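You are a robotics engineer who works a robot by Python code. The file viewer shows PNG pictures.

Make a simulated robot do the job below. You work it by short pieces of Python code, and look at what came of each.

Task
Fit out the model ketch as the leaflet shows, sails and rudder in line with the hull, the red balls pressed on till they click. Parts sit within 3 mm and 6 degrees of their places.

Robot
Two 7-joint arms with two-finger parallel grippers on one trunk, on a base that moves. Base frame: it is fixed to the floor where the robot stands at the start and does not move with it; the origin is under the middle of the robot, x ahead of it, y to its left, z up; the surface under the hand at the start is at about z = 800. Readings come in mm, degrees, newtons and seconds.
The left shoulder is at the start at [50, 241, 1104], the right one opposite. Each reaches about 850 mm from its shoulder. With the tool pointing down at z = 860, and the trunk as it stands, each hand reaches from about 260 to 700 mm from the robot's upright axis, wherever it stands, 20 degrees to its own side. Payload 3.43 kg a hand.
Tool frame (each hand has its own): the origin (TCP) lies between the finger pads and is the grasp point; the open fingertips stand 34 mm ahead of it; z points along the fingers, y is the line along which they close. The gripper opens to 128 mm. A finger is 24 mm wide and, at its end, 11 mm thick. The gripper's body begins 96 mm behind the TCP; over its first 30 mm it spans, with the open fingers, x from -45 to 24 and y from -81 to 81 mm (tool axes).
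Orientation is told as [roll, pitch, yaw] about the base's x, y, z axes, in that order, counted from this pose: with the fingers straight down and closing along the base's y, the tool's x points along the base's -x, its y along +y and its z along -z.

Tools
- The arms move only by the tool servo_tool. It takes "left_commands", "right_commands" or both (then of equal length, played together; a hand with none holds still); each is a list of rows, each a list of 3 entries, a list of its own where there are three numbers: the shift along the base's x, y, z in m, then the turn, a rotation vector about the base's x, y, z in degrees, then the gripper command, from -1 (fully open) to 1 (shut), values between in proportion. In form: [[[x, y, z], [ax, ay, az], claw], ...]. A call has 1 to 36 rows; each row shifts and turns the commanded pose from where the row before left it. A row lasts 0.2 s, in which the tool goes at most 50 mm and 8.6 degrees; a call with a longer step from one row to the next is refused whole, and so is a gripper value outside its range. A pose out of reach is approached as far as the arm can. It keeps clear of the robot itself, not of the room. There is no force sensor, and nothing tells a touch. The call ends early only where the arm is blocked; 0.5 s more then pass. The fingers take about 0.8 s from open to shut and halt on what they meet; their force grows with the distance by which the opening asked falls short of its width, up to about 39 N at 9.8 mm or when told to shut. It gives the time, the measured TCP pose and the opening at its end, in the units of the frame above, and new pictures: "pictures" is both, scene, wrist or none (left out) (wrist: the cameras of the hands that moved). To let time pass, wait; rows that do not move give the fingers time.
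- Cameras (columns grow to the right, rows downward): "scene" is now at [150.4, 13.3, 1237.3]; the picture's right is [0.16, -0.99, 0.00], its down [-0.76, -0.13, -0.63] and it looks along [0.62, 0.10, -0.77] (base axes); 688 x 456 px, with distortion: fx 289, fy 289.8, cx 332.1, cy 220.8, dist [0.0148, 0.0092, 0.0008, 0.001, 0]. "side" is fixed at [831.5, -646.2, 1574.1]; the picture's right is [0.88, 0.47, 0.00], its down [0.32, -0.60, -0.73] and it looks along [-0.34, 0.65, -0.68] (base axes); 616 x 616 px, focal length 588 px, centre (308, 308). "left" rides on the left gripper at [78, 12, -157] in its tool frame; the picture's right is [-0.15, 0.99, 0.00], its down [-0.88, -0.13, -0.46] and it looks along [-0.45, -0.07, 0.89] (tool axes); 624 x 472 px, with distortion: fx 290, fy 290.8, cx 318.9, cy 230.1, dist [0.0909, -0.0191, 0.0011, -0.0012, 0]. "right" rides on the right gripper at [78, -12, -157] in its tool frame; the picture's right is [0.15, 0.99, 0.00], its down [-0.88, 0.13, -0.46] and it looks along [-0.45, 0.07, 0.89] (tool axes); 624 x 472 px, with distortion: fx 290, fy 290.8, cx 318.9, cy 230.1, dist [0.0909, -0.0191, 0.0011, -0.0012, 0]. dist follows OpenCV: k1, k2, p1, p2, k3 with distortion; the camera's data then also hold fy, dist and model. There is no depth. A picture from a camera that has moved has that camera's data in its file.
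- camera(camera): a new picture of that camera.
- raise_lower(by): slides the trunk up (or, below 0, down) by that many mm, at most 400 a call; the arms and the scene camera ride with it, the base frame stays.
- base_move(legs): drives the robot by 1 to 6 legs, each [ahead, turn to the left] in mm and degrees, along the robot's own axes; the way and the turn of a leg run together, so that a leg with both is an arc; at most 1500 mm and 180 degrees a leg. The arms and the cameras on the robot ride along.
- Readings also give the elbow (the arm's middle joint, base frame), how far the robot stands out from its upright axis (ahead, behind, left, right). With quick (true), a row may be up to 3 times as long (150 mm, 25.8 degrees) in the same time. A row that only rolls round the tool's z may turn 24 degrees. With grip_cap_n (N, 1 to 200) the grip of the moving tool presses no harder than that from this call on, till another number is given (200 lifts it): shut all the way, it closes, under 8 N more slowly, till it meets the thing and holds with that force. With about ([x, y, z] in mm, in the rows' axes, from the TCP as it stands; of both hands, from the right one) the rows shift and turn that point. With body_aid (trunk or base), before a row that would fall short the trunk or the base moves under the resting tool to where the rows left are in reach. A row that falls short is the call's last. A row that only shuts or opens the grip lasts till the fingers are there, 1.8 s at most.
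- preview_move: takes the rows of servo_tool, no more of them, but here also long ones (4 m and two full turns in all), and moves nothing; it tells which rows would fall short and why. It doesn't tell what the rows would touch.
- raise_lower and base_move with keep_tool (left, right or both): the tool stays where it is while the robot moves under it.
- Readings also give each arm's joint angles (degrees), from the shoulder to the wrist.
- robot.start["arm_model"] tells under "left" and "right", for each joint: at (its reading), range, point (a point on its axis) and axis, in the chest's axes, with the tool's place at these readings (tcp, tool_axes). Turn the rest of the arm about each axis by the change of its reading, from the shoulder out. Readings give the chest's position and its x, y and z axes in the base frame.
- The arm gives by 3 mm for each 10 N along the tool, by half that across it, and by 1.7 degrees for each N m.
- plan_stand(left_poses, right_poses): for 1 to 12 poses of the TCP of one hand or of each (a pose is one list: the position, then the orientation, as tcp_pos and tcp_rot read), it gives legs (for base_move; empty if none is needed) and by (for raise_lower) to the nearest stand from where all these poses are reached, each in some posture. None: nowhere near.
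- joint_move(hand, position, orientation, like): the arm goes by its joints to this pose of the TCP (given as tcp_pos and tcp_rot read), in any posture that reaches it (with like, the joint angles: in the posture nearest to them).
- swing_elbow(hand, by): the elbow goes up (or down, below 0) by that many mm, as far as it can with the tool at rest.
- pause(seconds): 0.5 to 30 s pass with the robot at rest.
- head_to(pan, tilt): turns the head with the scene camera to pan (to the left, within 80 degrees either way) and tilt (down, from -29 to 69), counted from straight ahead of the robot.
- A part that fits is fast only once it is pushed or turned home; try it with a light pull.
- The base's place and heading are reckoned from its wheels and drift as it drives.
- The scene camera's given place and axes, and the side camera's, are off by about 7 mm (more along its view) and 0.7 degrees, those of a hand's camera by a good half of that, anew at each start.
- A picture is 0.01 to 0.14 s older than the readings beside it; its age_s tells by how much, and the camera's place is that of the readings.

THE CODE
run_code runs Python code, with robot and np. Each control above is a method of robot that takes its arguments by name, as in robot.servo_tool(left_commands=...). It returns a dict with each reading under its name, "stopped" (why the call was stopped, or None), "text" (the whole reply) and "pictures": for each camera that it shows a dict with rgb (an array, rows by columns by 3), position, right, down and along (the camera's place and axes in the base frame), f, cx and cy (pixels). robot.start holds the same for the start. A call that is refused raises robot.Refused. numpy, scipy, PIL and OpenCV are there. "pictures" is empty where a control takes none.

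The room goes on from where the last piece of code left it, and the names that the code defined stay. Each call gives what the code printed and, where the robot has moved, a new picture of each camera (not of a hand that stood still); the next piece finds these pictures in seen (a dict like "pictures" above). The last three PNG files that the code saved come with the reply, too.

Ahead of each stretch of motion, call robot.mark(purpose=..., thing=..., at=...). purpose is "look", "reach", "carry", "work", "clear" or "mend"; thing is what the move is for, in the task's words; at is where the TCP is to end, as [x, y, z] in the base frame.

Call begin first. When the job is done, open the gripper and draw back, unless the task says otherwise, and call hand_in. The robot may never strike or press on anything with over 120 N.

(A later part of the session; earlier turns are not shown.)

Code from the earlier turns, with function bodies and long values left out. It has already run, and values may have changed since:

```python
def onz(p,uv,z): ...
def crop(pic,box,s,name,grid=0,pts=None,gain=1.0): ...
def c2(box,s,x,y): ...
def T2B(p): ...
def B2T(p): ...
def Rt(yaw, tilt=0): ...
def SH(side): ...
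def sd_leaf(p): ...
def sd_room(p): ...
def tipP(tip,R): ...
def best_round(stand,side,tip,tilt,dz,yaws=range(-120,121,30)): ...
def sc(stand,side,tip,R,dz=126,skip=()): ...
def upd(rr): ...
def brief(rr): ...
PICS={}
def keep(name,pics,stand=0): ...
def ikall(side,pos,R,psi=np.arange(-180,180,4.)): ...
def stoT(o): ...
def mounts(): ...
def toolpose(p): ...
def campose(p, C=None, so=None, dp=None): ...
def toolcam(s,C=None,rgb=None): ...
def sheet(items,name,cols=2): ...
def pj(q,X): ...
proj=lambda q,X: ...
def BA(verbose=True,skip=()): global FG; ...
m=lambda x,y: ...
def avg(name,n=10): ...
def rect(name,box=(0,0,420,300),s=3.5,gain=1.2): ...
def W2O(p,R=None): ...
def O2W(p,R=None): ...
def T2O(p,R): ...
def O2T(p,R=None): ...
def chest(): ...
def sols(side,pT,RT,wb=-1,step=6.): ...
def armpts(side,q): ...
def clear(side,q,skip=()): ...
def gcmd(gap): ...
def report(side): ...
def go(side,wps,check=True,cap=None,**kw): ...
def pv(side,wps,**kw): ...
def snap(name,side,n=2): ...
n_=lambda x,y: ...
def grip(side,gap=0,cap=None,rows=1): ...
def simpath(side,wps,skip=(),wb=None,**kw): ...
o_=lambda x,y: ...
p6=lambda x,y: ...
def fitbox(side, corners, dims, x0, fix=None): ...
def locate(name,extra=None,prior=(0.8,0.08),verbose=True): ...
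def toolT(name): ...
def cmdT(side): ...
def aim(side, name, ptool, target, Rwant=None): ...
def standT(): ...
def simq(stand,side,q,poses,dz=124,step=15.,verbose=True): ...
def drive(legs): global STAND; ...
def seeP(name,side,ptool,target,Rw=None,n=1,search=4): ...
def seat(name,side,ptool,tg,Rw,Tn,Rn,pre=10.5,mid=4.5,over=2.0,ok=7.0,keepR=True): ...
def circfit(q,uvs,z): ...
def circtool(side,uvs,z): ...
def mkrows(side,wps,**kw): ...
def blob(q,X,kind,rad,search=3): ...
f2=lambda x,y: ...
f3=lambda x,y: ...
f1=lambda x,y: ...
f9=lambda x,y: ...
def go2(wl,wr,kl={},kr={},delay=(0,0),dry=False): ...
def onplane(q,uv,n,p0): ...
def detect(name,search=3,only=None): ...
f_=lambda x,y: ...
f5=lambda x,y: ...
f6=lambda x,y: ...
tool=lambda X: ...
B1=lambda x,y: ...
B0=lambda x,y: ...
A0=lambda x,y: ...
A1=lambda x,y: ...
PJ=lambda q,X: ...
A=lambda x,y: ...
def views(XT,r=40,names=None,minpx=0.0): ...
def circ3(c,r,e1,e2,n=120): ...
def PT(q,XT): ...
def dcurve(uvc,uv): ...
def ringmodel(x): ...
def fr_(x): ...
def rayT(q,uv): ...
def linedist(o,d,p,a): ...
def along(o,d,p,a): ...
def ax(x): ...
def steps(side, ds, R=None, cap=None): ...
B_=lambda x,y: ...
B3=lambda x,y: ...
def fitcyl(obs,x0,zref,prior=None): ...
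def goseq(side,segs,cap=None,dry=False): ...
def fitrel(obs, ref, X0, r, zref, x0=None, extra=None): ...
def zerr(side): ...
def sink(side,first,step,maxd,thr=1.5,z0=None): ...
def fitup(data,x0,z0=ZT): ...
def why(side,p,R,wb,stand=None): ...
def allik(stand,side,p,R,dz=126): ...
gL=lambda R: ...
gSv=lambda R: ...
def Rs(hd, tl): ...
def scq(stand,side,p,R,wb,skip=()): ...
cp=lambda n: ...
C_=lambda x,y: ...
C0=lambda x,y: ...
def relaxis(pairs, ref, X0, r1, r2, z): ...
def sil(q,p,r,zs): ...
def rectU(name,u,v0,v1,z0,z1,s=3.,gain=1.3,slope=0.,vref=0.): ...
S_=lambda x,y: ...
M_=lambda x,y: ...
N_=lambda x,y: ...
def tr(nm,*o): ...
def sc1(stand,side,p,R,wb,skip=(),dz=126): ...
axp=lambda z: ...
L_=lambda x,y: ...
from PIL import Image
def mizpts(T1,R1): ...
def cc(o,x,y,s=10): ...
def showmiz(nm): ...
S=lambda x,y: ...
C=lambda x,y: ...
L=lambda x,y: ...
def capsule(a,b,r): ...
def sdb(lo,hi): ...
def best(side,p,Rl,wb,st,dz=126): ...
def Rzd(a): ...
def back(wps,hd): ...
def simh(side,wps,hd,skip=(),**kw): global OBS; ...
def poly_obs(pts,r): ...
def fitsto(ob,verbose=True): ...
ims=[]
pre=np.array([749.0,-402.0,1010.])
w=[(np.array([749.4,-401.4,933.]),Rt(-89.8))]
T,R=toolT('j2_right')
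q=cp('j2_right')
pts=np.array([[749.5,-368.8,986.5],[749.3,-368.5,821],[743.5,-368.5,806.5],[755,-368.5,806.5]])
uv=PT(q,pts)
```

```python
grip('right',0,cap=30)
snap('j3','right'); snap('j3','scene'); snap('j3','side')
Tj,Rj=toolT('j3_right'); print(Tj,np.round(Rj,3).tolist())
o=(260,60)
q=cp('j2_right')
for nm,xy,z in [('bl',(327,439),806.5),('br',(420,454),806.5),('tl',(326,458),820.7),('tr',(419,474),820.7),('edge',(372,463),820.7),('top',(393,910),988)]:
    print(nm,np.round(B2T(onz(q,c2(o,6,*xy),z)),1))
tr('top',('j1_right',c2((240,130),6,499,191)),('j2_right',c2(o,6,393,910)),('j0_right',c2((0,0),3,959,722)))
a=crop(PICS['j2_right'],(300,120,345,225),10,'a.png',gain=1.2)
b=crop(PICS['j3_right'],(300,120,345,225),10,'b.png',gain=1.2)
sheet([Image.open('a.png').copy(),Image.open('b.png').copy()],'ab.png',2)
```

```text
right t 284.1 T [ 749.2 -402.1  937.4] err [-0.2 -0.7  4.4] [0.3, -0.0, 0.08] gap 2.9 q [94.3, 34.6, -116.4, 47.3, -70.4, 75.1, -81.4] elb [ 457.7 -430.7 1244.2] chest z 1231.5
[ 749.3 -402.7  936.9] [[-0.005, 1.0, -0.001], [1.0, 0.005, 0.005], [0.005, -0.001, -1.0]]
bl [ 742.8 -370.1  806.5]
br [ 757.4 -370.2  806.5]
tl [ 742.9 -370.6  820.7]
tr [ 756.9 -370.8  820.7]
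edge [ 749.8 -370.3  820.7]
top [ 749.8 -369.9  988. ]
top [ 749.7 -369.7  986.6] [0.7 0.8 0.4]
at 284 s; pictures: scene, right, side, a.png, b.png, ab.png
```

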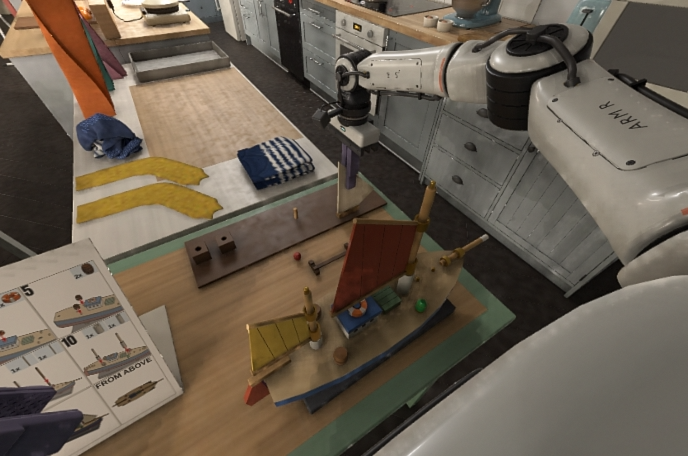

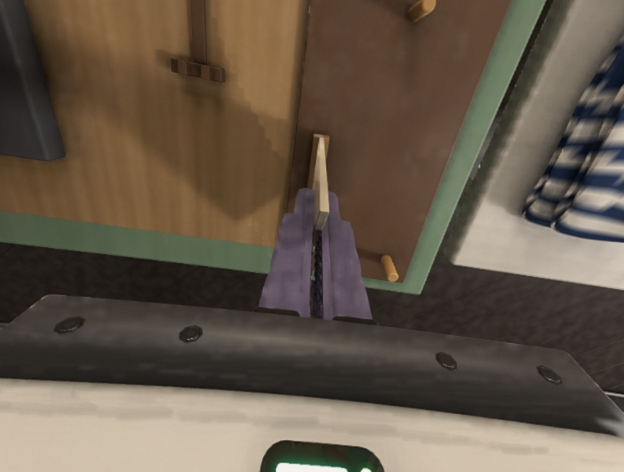

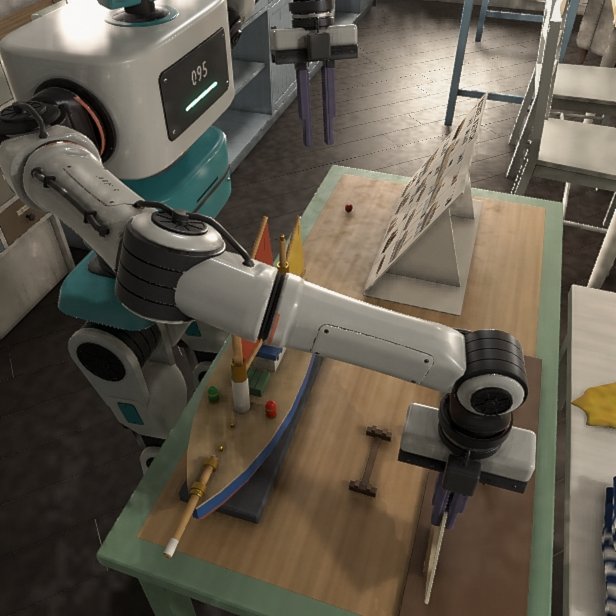

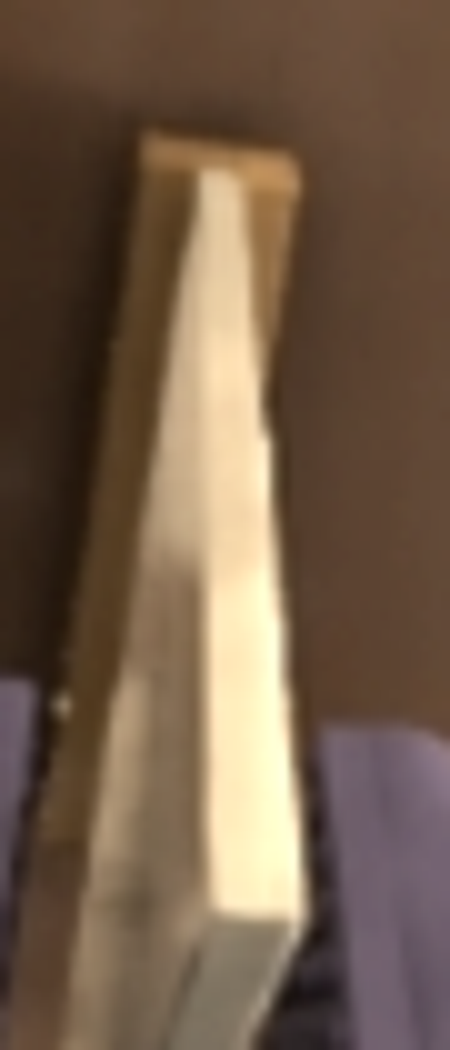

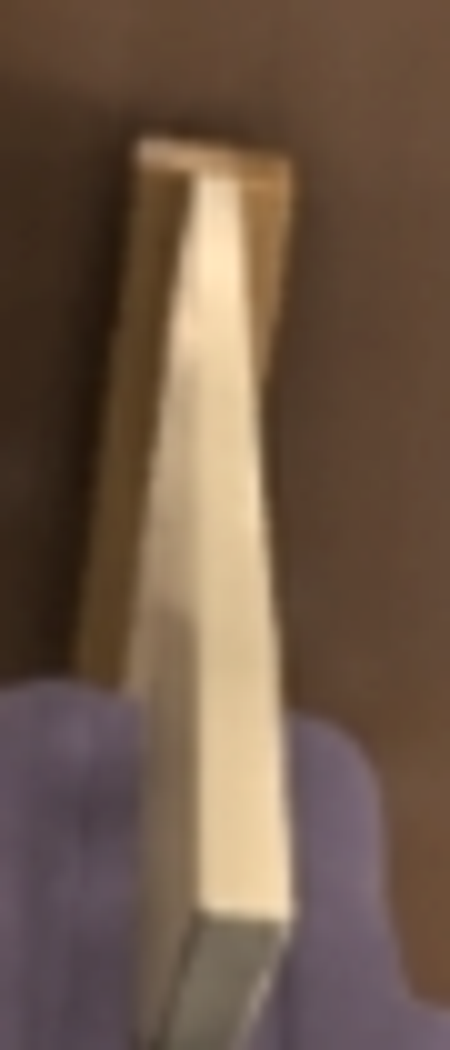

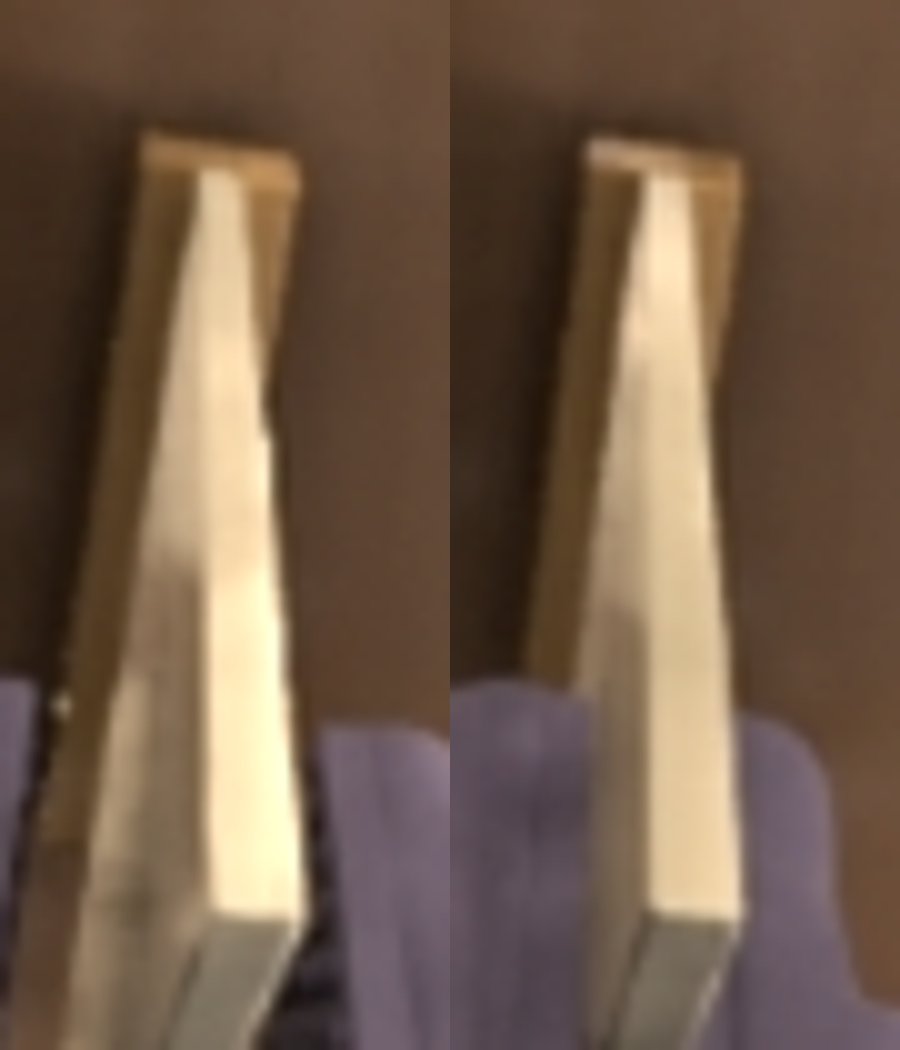

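```python
q=cp('j2_right')
print('front near top',np.round(B2T(onz(q,c2((300,120),10,42,845),820.7)),1))
q=cp('j3_right')
bl=B2T(onz(q,c2((300,120),10,138,137),806.5)); br=B2T(onz(q,c2((300,120),10,294,157),806.5)); print(bl,br)
JA=Rj.T@((bl+br)/2-Tj); print('aft bottom centre in tool',JA)
Tc,Rc=cmdT('right')
Rp=Rt(-90+0.27)
lift=[(Tc+[0,0,24],Rc)]
carry=[(np.array([715,-405,1010.]),Rc),(np.array([590,-392,1070.]),Rp),(np.array([490,-380,1066.]),Rp),(np.array([454.6,-374.5,1052.]),Rp)]
simpath('right',lift+carry,skip=('jib',))
goseq('right',[(lift,dict(v=10)),(carry,dict(v=35))],dry=True)
```

```text
front near top [ 741.9 -436.5  820.7]
[ 741.9 -370.2  806.5] [ 756.6 -369.8  806.5]
aft bottom centre in tool [ 32.1   0.2 130.5]
[ 747.1 -401.6  951.5] [  95.9   35.1 -115.8   48.6  -71.1   76.8  -80.6] mastM 95
[ 706.2 -403.8 1012.6] [ 106.9   44.6 -117.7   66.5  -72.6   80.8  -73.1] mastM 138
[ 638.3 -397.  1046.8] [ 115.5   56.4 -117.3   87.8  -75.9   85.1  -63.3] mastM 117
[ 567.2 -389.3 1069.1] [ 123.3   67.  -117.4  105.5  -77.1   90.3  -55.3] mastM 66
[ 491.5 -380.  1064.2] [ 129.6   78.5 -119.3  122.8  -78.5   94.2  -48. ] mastM 42
[ 457.4 -374.9 1053.1] [ 130.2   84.2 -119.2  130.4  -80.1   95.8  -45.1] mastM 35
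[ 454.6 -374.5 1052. ] [ 132.2   84.6 -121.3  131.1  -80.1   95.7  -44.9] mastM 34
15 NOT MOVED every row is in reach
at 284 s; pictures: scene, side
```

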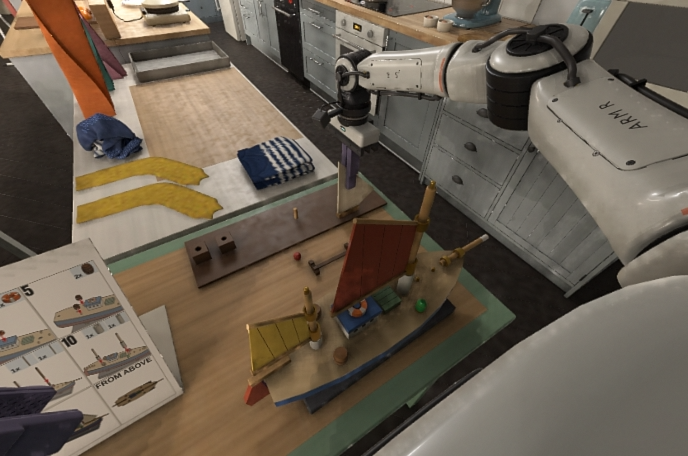

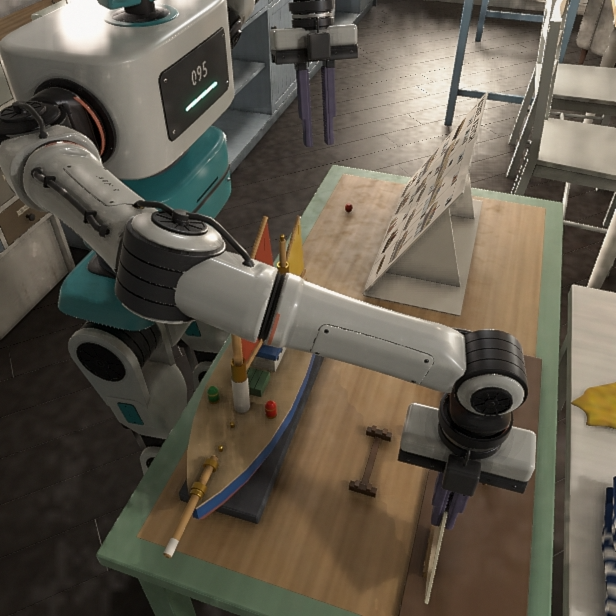

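```python
robot.mark(purpose='carry',thing='jib',at=W2O(T2B(np.array([454.8,-373.8,1035.3]))).tolist())
goseq('right',[(lift,dict(v=10)),(carry,dict(v=35))])
snap('j4','right'); snap('j4','scene'); snap('j4','side')
def showjib(nm):
    T,R=toolT(nm+'_right'); print(np.round(T,1),np.round(R,3).tolist())
    f=lambda x,y,z:T+R@np.array([x,y,z])
    cs=[f(x,JA[1]+y,z) for x in (JA[0],JA[0]-66) for y in (-7,7) for z in (JA[2],JA[2]-14)]
    holes=[f(JA[0]-13,JA[1],JA[2]),f(JA[0]-53,JA[1],JA[2])]
    print('holes',np.round(holes,1).tolist())
    pegs=[[454.9,-354.5,914],[455.1,-394.4,914],[454.9,-354.5,905],[455.1,-394.4,905]]
    for c,r,s in [('side',40,11),('scene',36,12),('right',60,7)]:
        q=cp(nm+'_'+c); uv=PT(q,np.array(cs+pegs)); m=uv.mean(0)
        o=(int(m[0]-r),int(m[1]-r)); print(c,o,s)
        crop(PICS[nm+'_'+c],(o[0],o[1],o[0]+2*r,o[1]+2*r),s,f'{nm}_{c}.png',pts=uv,gain=1.5)
showjib('j4')
```

```text
right t 287.4 T [ 453.2 -373.4 1056.1] err [-1.4  1.1  4.1] [0.2, -0.1, 0.01] gap 2.9 q [129.2, 85.0, -117.4, 131.3, -79.8, 96.4, -44.7] elb [ 231.3 -573.3 1252. ] chest z 1231.5
[ 453.7 -373.8 1055.6] [[-0.005, 1.0, 0.001], [1.0, 0.005, 0.004], [0.004, 0.001, -1.0]]
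holes [[453.9, -354.2, 925.2], [454.1, -394.2, 925.0]]
side (184, 389) 11
scene (390, 233) 12
right (256, 107) 7
at 287 s; pictures: scene, right, side, j4_side.png, j4_scene.png, j4_right.png
```

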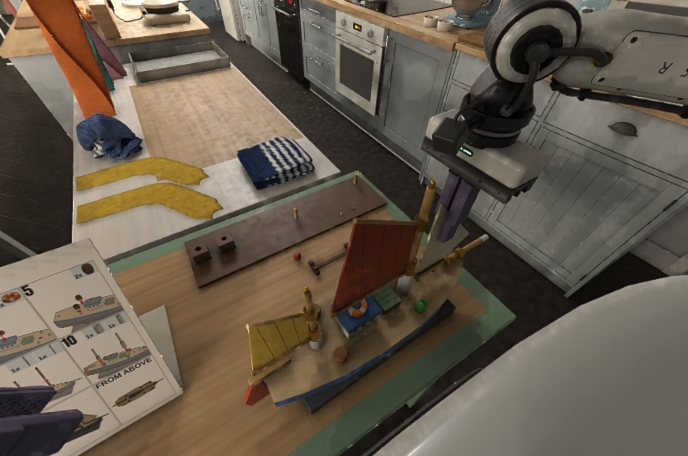

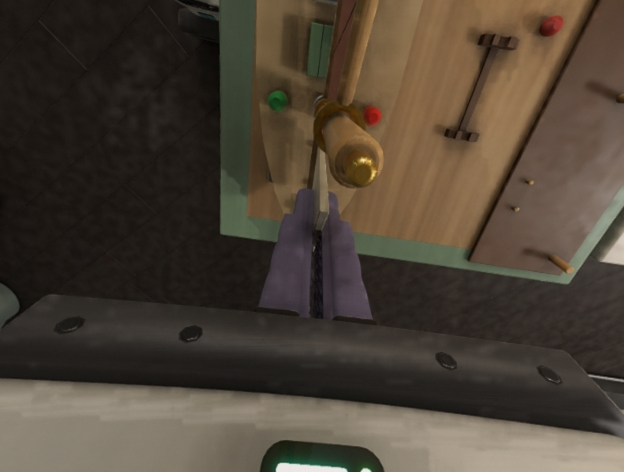

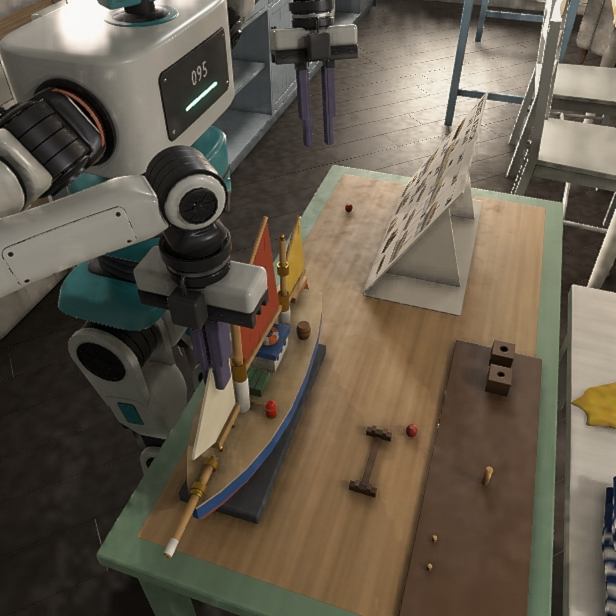

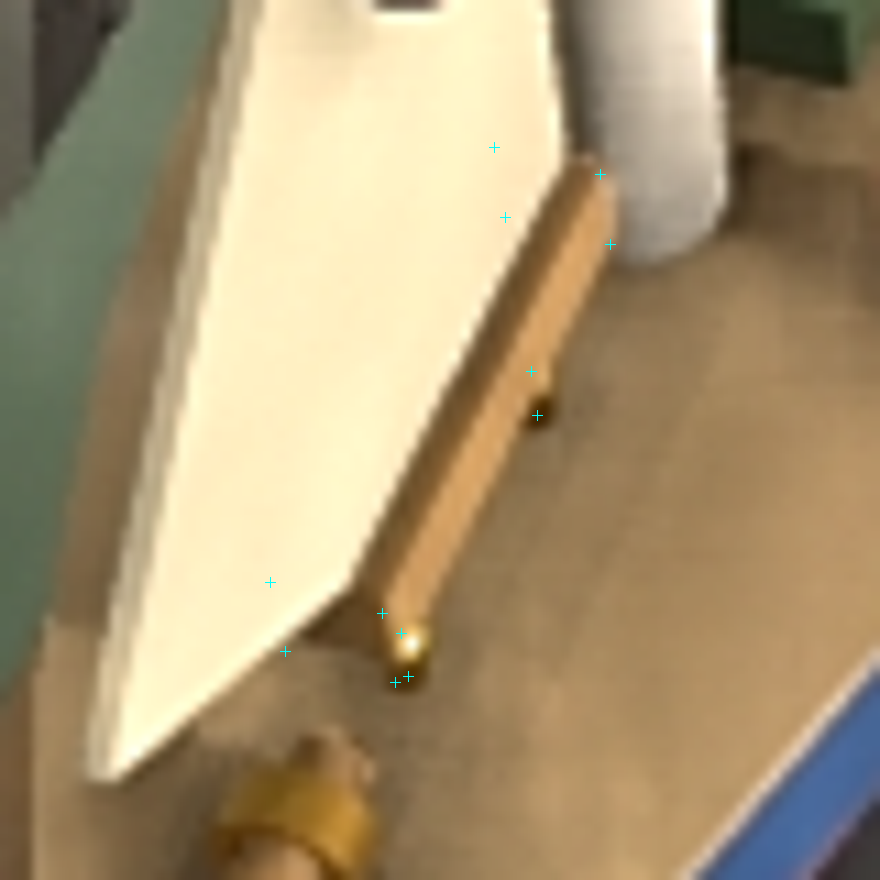

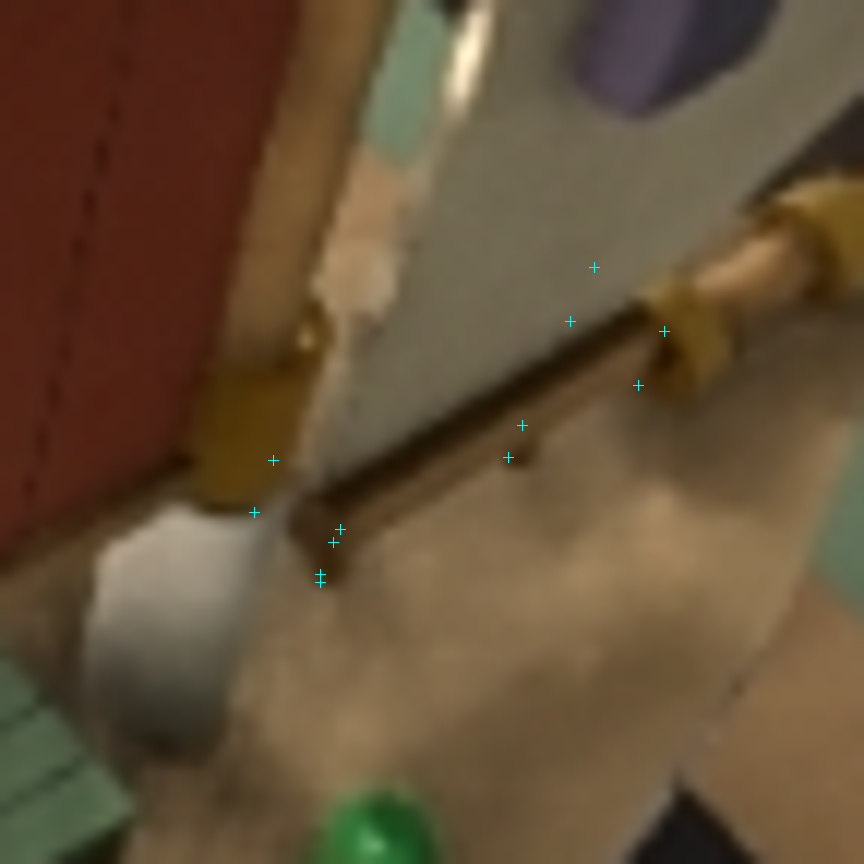

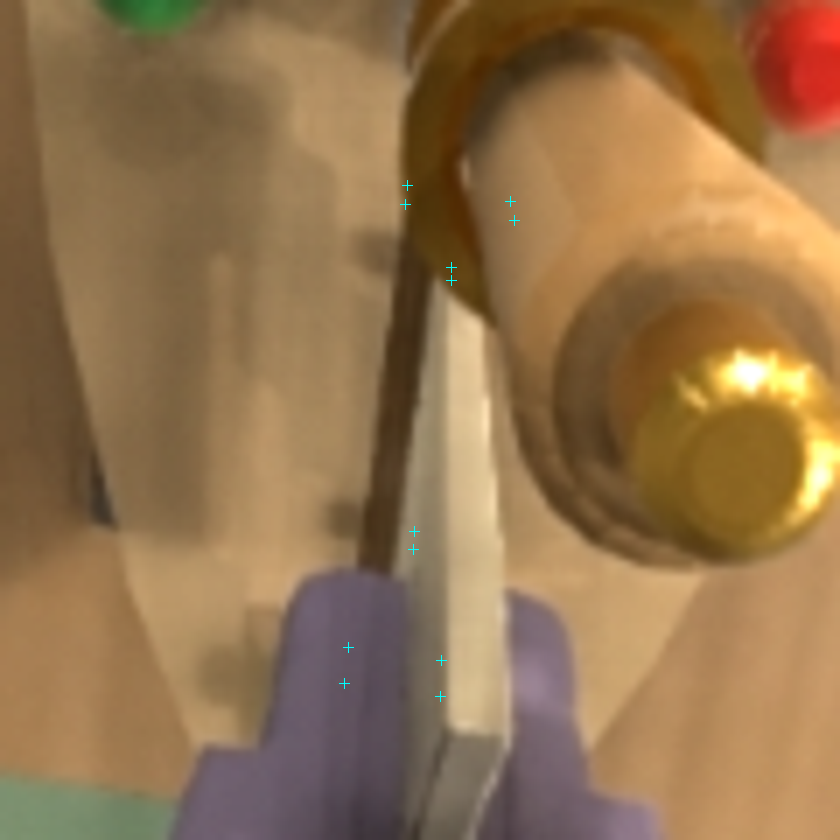

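```python
crop(PICS['j4_side'],(415,525,455,580),12,'a.png',gain=1.4)
crop(PICS['j4_right'],(500,168,545,223),12,'b.png',gain=1.4)
crop(PICS['j4_scene'],(328,195,368,225),12,'c.png',gain=1.4)
sheet([Image.open(f).copy() for f in ['a.png','b.png','c.png']],'abc.png',3)
snap('j4b','scene',6); snap('j4b','side',6)
crop(PICS['j4b_scene'],(405,250,455,290),22,'d.png',gain=2.3)
crop(PICS['j4b_side'],(205,398,245,456),18,'e.png',gain=1.15)
print([Image.open(f).size for f in ['a.png','b.png','c.png','abc.png']])
```

```text
[(480, 660), (540, 660), (480, 360), (1620, 660)]
at 287 s; pictures: abc.png, d.png, e.png
```

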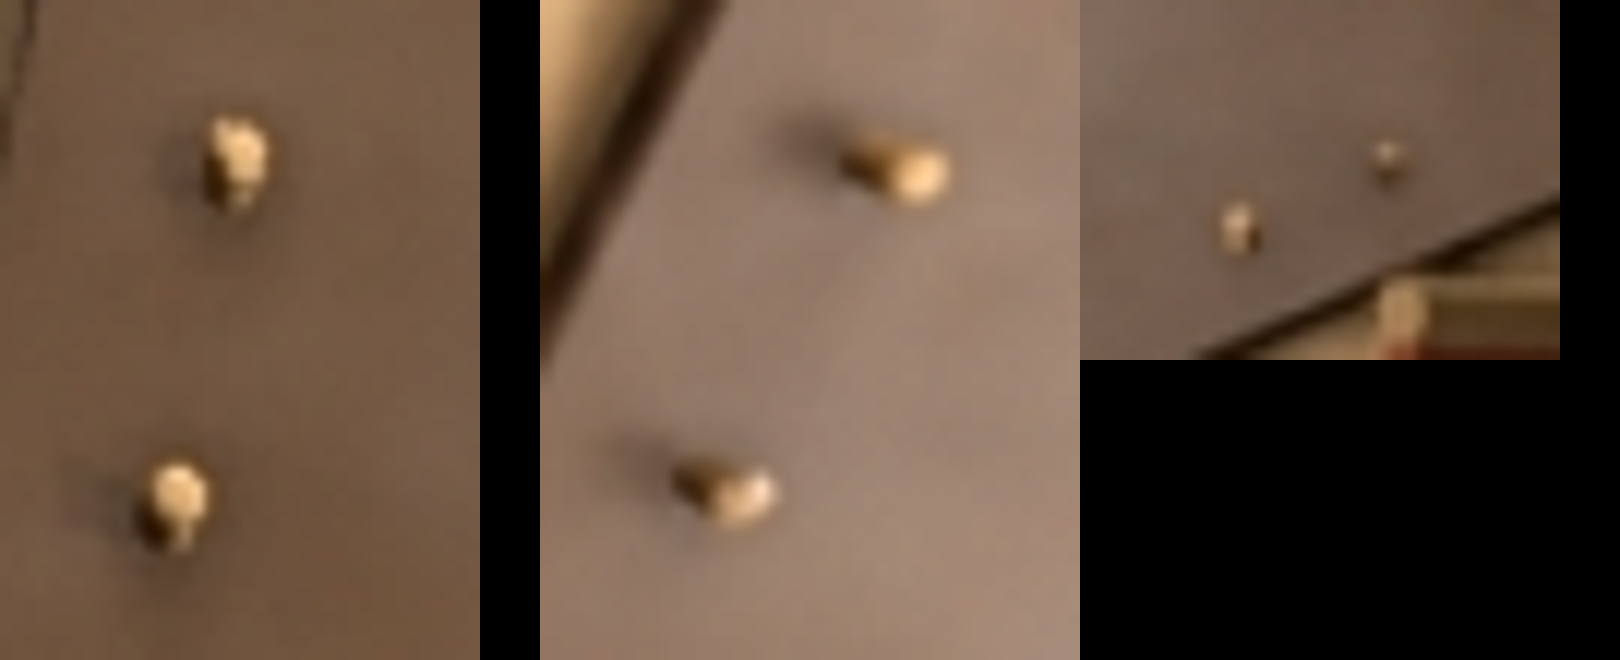

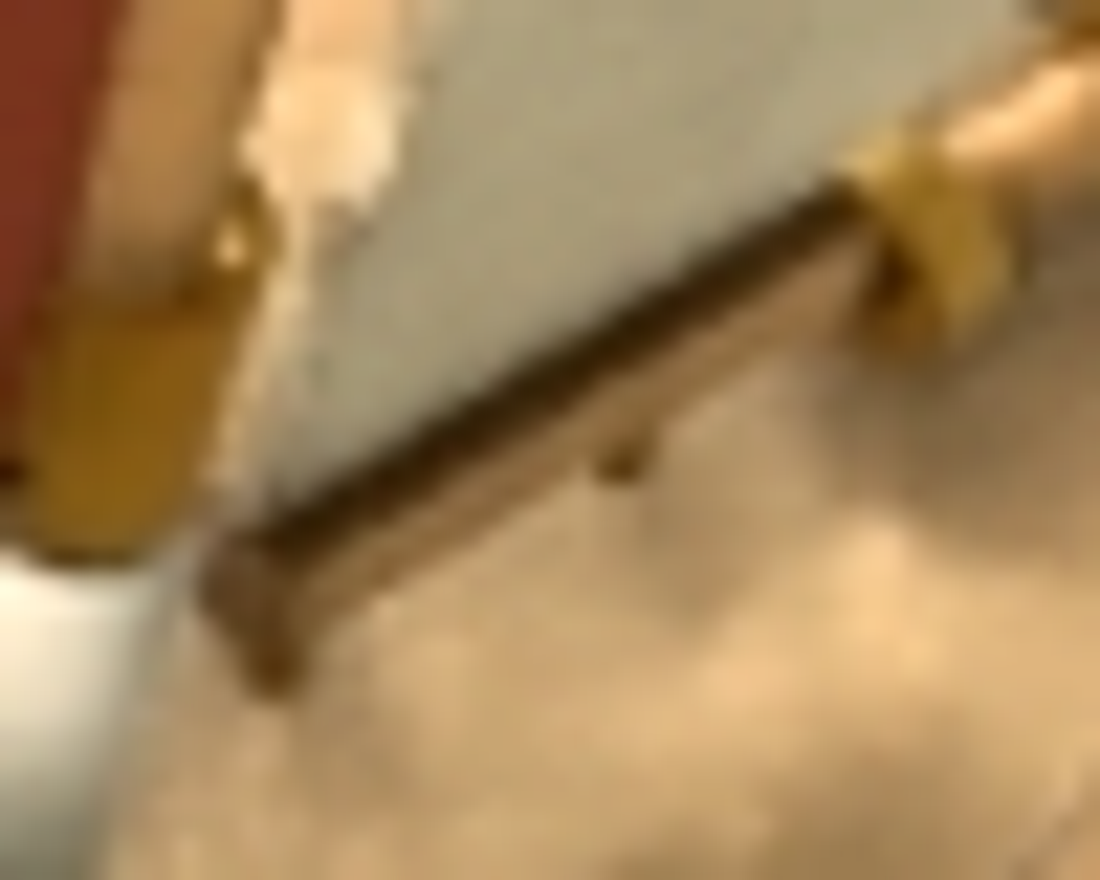

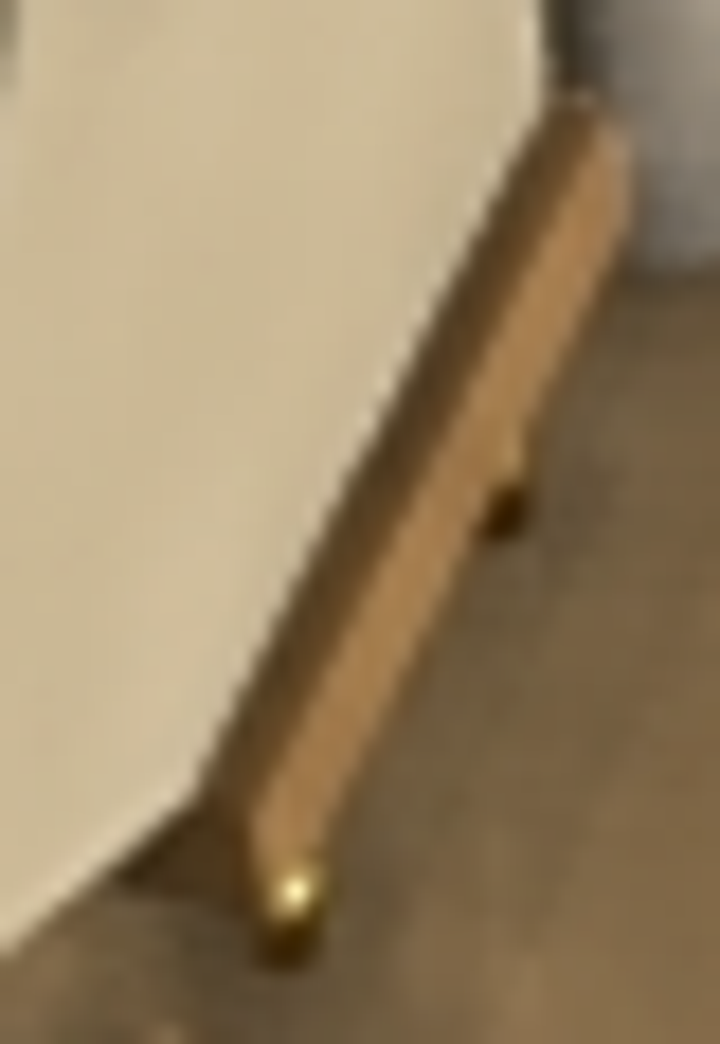

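```python
tr('bpeg1',('j4_side',c2((415,525),12,241,148)),('j4_right',c2((500,168),12,382,176)),('j4_scene',c2((328,195),12,158,218)))
tr('bpeg2',('j4_side',c2((415,525),12,180,491)),('j4_right',c2((500,168),12,207,496)),('j4_scene',c2((328,195),12,306,155)))
for nm,xy in [('p1',(241,148)),('p2',(180,491))]: print(nm,'side on z815',np.round(B2T(onz(cp('j4_side'),c2((415,525),12,*xy),815.5)),1))
for nm,xy in [('p1',(382,176)),('p2',(207,496))]: print(nm,'right on z815',np.round(B2T(onz(cp('j4_right'),c2((500,168),12,*xy),815.5)),1))
print('tack board side',np.round(B2T(onz(cp('j0_side'),c2((410,445),6,91,946),856.5)),1))
crop(PICS['j4b_scene'],(445,212,490,252),20,'d.png',gain=1.8)
crop(PICS['j4b_side'],(183,440,223,470),20,'e.png',gain=1.1)
crop(PICS['y6_side'],(200,410,250,470),14,'f.png',gain=1.3)
```

```text
bpeg1 [ 749.3 -381.1  817. ] [0.2 0.3 0.5]
bpeg2 [ 748.8 -421.   816.6] [0.1 0.3 0.3]
p1 side on z815 [ 749.3 -380.4  815.5]
p2 side on z815 [ 748.9 -420.5  815.5]
p1 right on z815 [ 750.2 -381.6  815.5]
p2 right on z815 [ 749.4 -421.2  815.5]
tack board side [ 747.7 -484.5  856.5]
at 287 s; pictures: d.png, e.png, f.png
```

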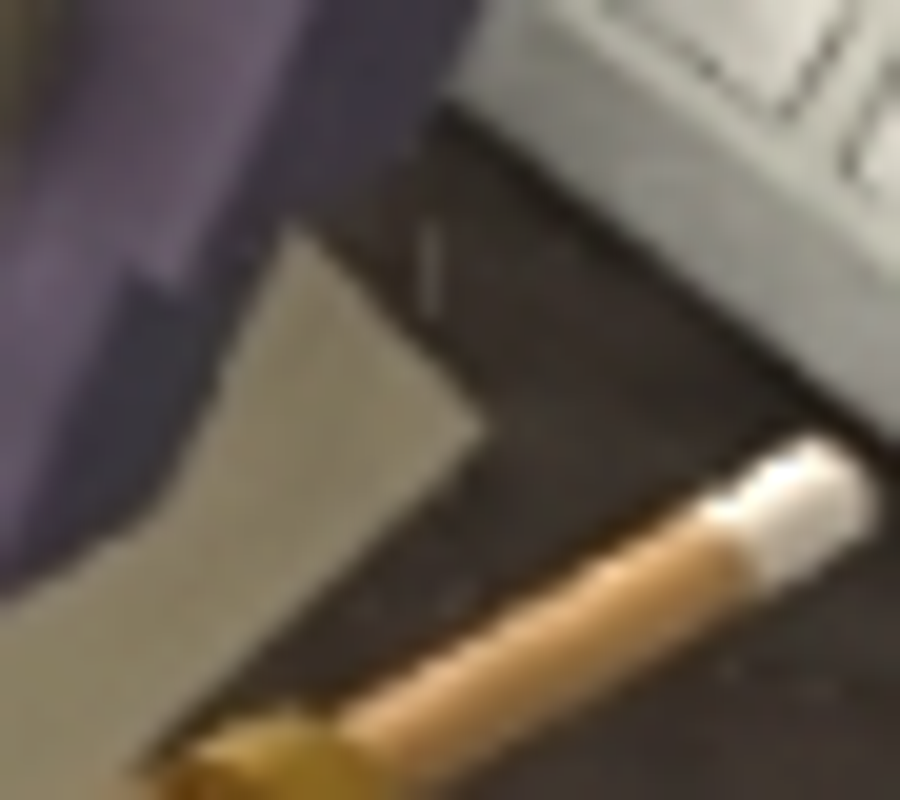

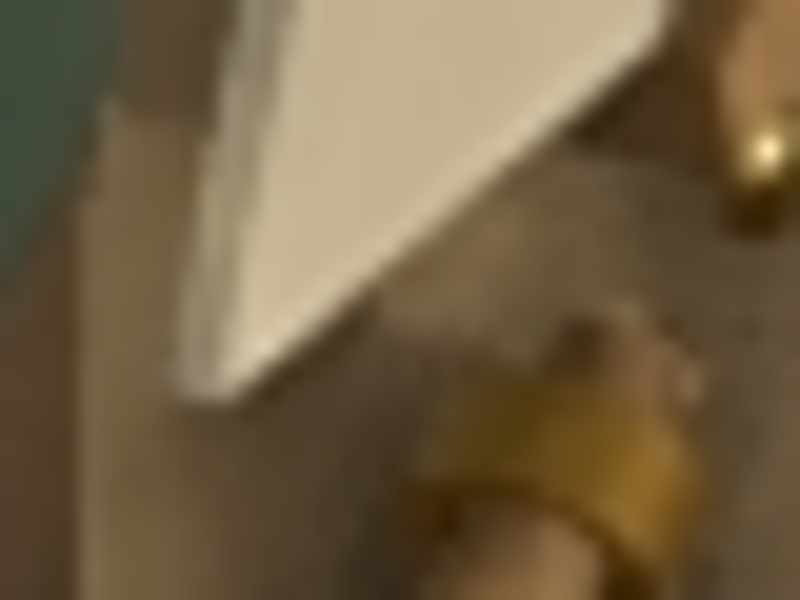

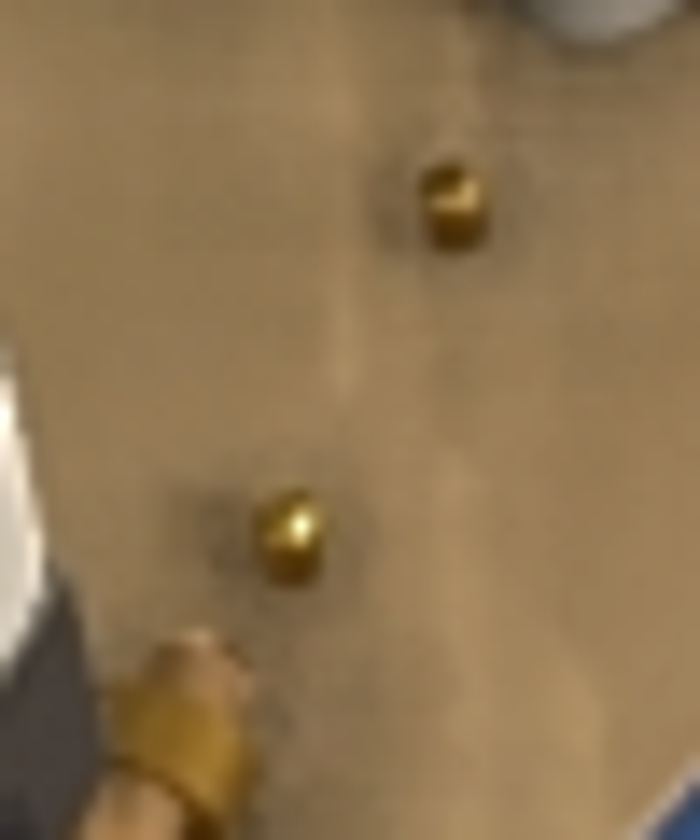

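```python
tk=tr('tack now',('j4b_side',c2((183,440),20,208,398)),('j4b_scene',c2((445,212),20,490,430)))
for nm,xy in [('p1',(454,207)),('p2',(290,540))]: print(nm,'deck peg side',np.round(B2T(onz(cp('y6_side'),c2((200,410),14,*xy),909.7)),1))
T4,R4=toolT('j4_right')
print('tack predicted from board pose',np.round(T4+R4@(Rj.T@(np.array([747.7,-484.5,856.5])-Tj)),1))
ims=[]
for n,c0 in [('j3_right',(421,10)),('j1_right',(396,23)),('j0_right',(398,155)),('j4_side',(488,476)),('j4_scene',(296,214)),('j3_right',(390,268)),('j4_right',(560,263)),('j0_right',(315,276)),('j4_scene',(355,180))]:
    o=(c0[0]-20,max(c0[1]-20,0))
    crop(PICS[n],(o[0],o[1],o[0]+40,o[1]+40),10,'t.png',gain=1.3); ims.append(Image.open('t.png').copy()); print(n,o)
sheet(ims,'pegs.png',3)
```

```text
tack now [ 454.3 -458.3  976.7] [1.6 1.6]
p1 deck peg side [ 454.8 -354.7  909.7]
p2 deck peg side [ 455.  -394.6  909.7]
tack predicted from board pose [ 452.1 -455.7  975.3]
j3_right (401, 0)
j1_right (376, 3)
j0_right (378, 135)
j4_side (468, 456)
j4_scene (276, 194)
j3_right (370, 248)
j4_right (540, 243)
j0_right (295, 256)
j4_scene (335, 160)
at 287 s; pictures: t.png, pegs.png
```

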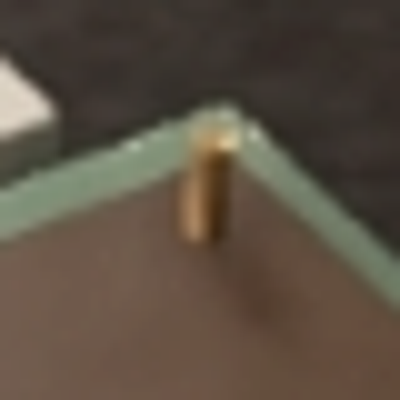

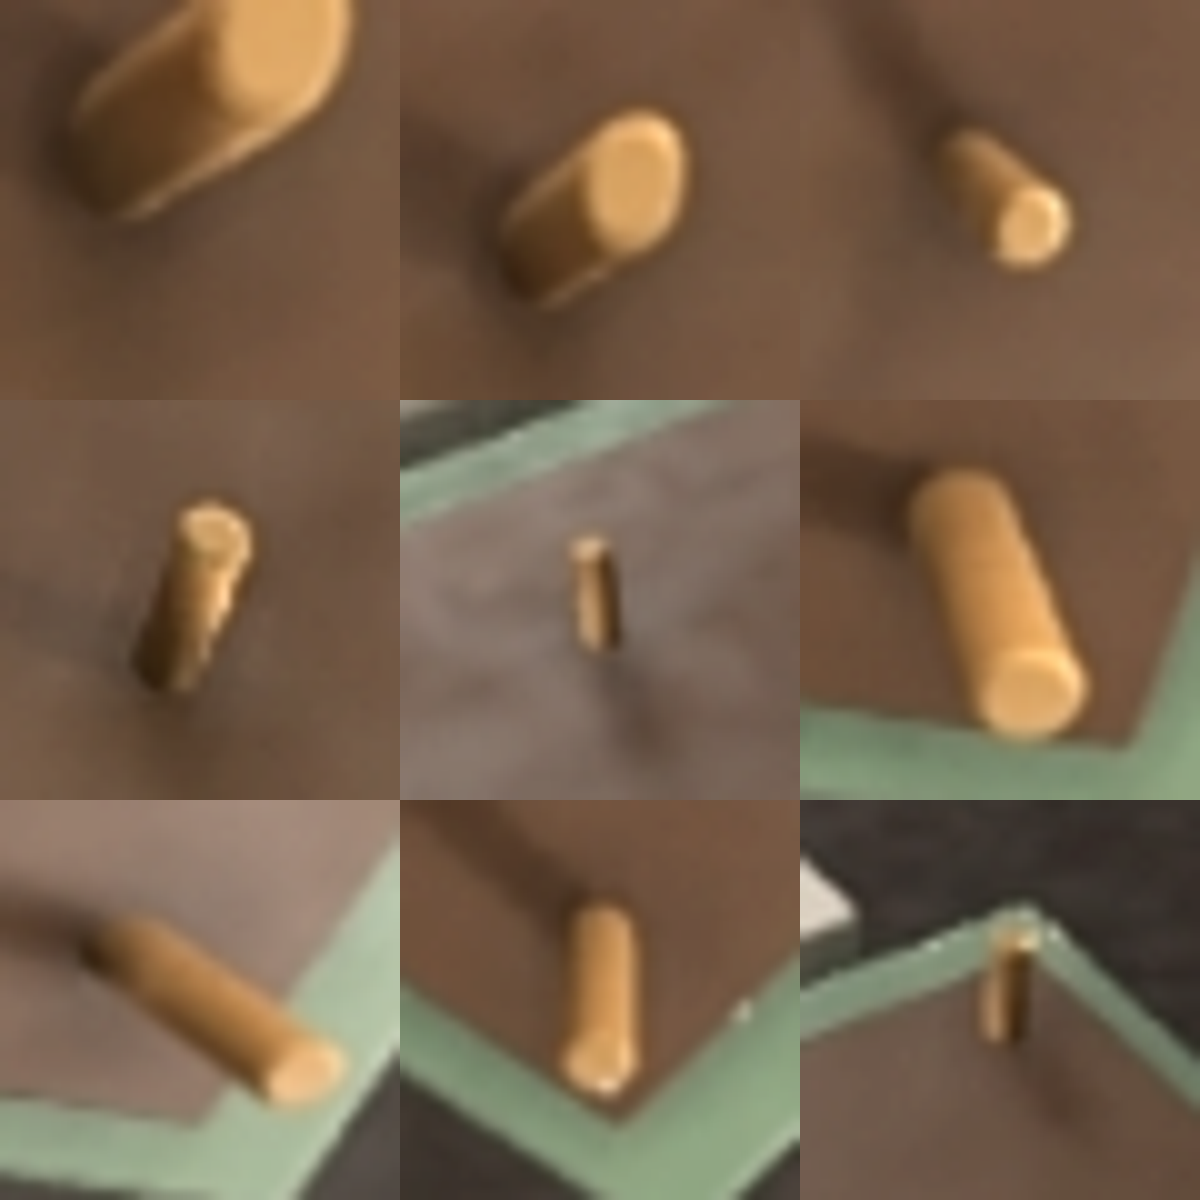

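```python
A=[('j3_right',c2((401,0),10,284,35)),('j1_right',c2((376,3),10,237,182)),('j0_right',c2((378,135),10,233,227)),('j4_side',c2((468,456),10,215,137)),('j4_scene',c2((276,194),10,190,147))]
B=[('j3_right',c2((370,248),10,232,293)),('j4_right',c2((540,243),10,303,272)),('j0_right',c2((295,256),10,201,264)),('j4_scene',c2((335,160),10,215,137))]
tr('mizpeg',*A[1:]); tr('mainpeg',*B)
for n,uv in A: print('miz',n,np.round(B2T(onz(cp(n),uv,840.5)),1))
for n,uv in B: print('main',n,np.round(B2T(onz(cp(n),uv,850.5)),1))
for z in [974,975.3,976.5,978]:
    print(z,'side',np.round(B2T(onz(cp('j4b_side'),c2((183,440),20,208,398),z)),1),'scene',np.round(B2T(onz(cp('j4b_scene'),c2((445,212),20,490,430),z)),1))
# deck pegs as the scene camera saw them from this stand
for xy in [(990,517),(1052,478)]: print('scene deck peg',np.round(B2T(onz(cp('j0_scene'),c2((170,150),4,*xy),909.7)),1))
for nm,xy,z in [('front top',(252,822),939.2),('aft top',(603,112),939.2),('aft bottom',(632,205),925.2),('front bottom -u',(113,882),925.2)]:
    print(nm,[np.round(B2T(onz(cp('j4b_side'),c2((205,398),18,*xy),z+dz)),1).tolist() for dz in (0,2)])
```

```text
mizpeg [ 806.1 -272.6  842.8] [0.9 0.4 0.7 0.2]
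mainpeg [ 842.5 -493.4  843.2] [0.6 1.  0.2 1.1]
miz j3_right [ 807.2 -273.2  840.5]
miz j1_right [ 807.5 -272.2  840.5]
miz j0_right [ 806.7 -272.4  840.5]
miz j4_side [ 805.8 -271.3  840.5]
miz j4_scene [ 808.6 -273.6  840.5]
main j3_right [ 840.  -488.5  850.5]
main j4_right [ 834.  -488.4  850.5]
main j0_right [ 838.8 -488.9  850.5]
main j4_scene [ 835.  -488.9  850.5]
974 side [ 454.6 -456.2  974. ] scene [ 454.  -461.8  974. ]
975.3 side [ 455.2 -456.9  975.3] scene [ 453.5 -460.5  975.3]
976.5 side [ 455.7 -457.5  976.5] scene [ 453.  -459.3  976.5]
978 side [ 456.3 -458.3  978. ] scene [ 452.4 -457.9  978. ]
scene deck peg [ 455.1 -355.1  909.7]
scene deck peg [ 455.5 -394.8  909.7]
front top [[460.9, -405.8, 939.2], [461.7, -407.0, 941.2]]
aft top [[460.3, -340.2, 939.2], [461.0, -341.6, 941.2]]
aft bottom [[460.5, -338.0, 925.2], [461.2, -339.3, 927.2]]
front bottom -u [[448.2, -405.2, 925.2], [449.0, -406.3, 927.2]]
at 287 s; pictures: none, as the robot has not moved
```

```python
steps('right',[np.array([0.3,-0.4,-5.]),np.array([0.2,-0.4,-4.])])
snap('j5','right'); snap('j5','scene',4); snap('j5','side',4)
T5,R5=toolT('j5_right'); print(T5,np.round(R5,4).tolist())
f=lambda T,R,x:T+R@np.array([x,JA[1],JA[2]])
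print('centre before',np.round(f(T4,R4,JA[0]-32),2),'now',np.round(f(T5,R5,JA[0]-32),2))
crop(PICS['j5_side'],(205,398,245,456),18,'e.png',gain=1.15)
crop(PICS['j5_scene'],(405,250,455,290),22,'d.png',gain=2.3)
```

```text
right t 288.1 T [ 456.2 -375.  1046.5] err [1.1 0.3 3.5] [0.2, -0.0, 0.01] gap 2.9 q [128.0, 85.2, -118.1, 131.2, -81.1, 95.2, -45.1] elb [ 229.4 -571.9 1251.6] chest z 1231.5
[ 456.  -374.6 1047.1] [[-0.0055, 1.0, -0.0001], [1.0, 0.0055, 0.0046], [0.0046, -0.0001, -1.0]]
centre before [ 454.  -373.2  925.1] now [ 456.2 -373.9  916.6]
at 288 s; pictures: scene, right, side, e.png, d.png
```

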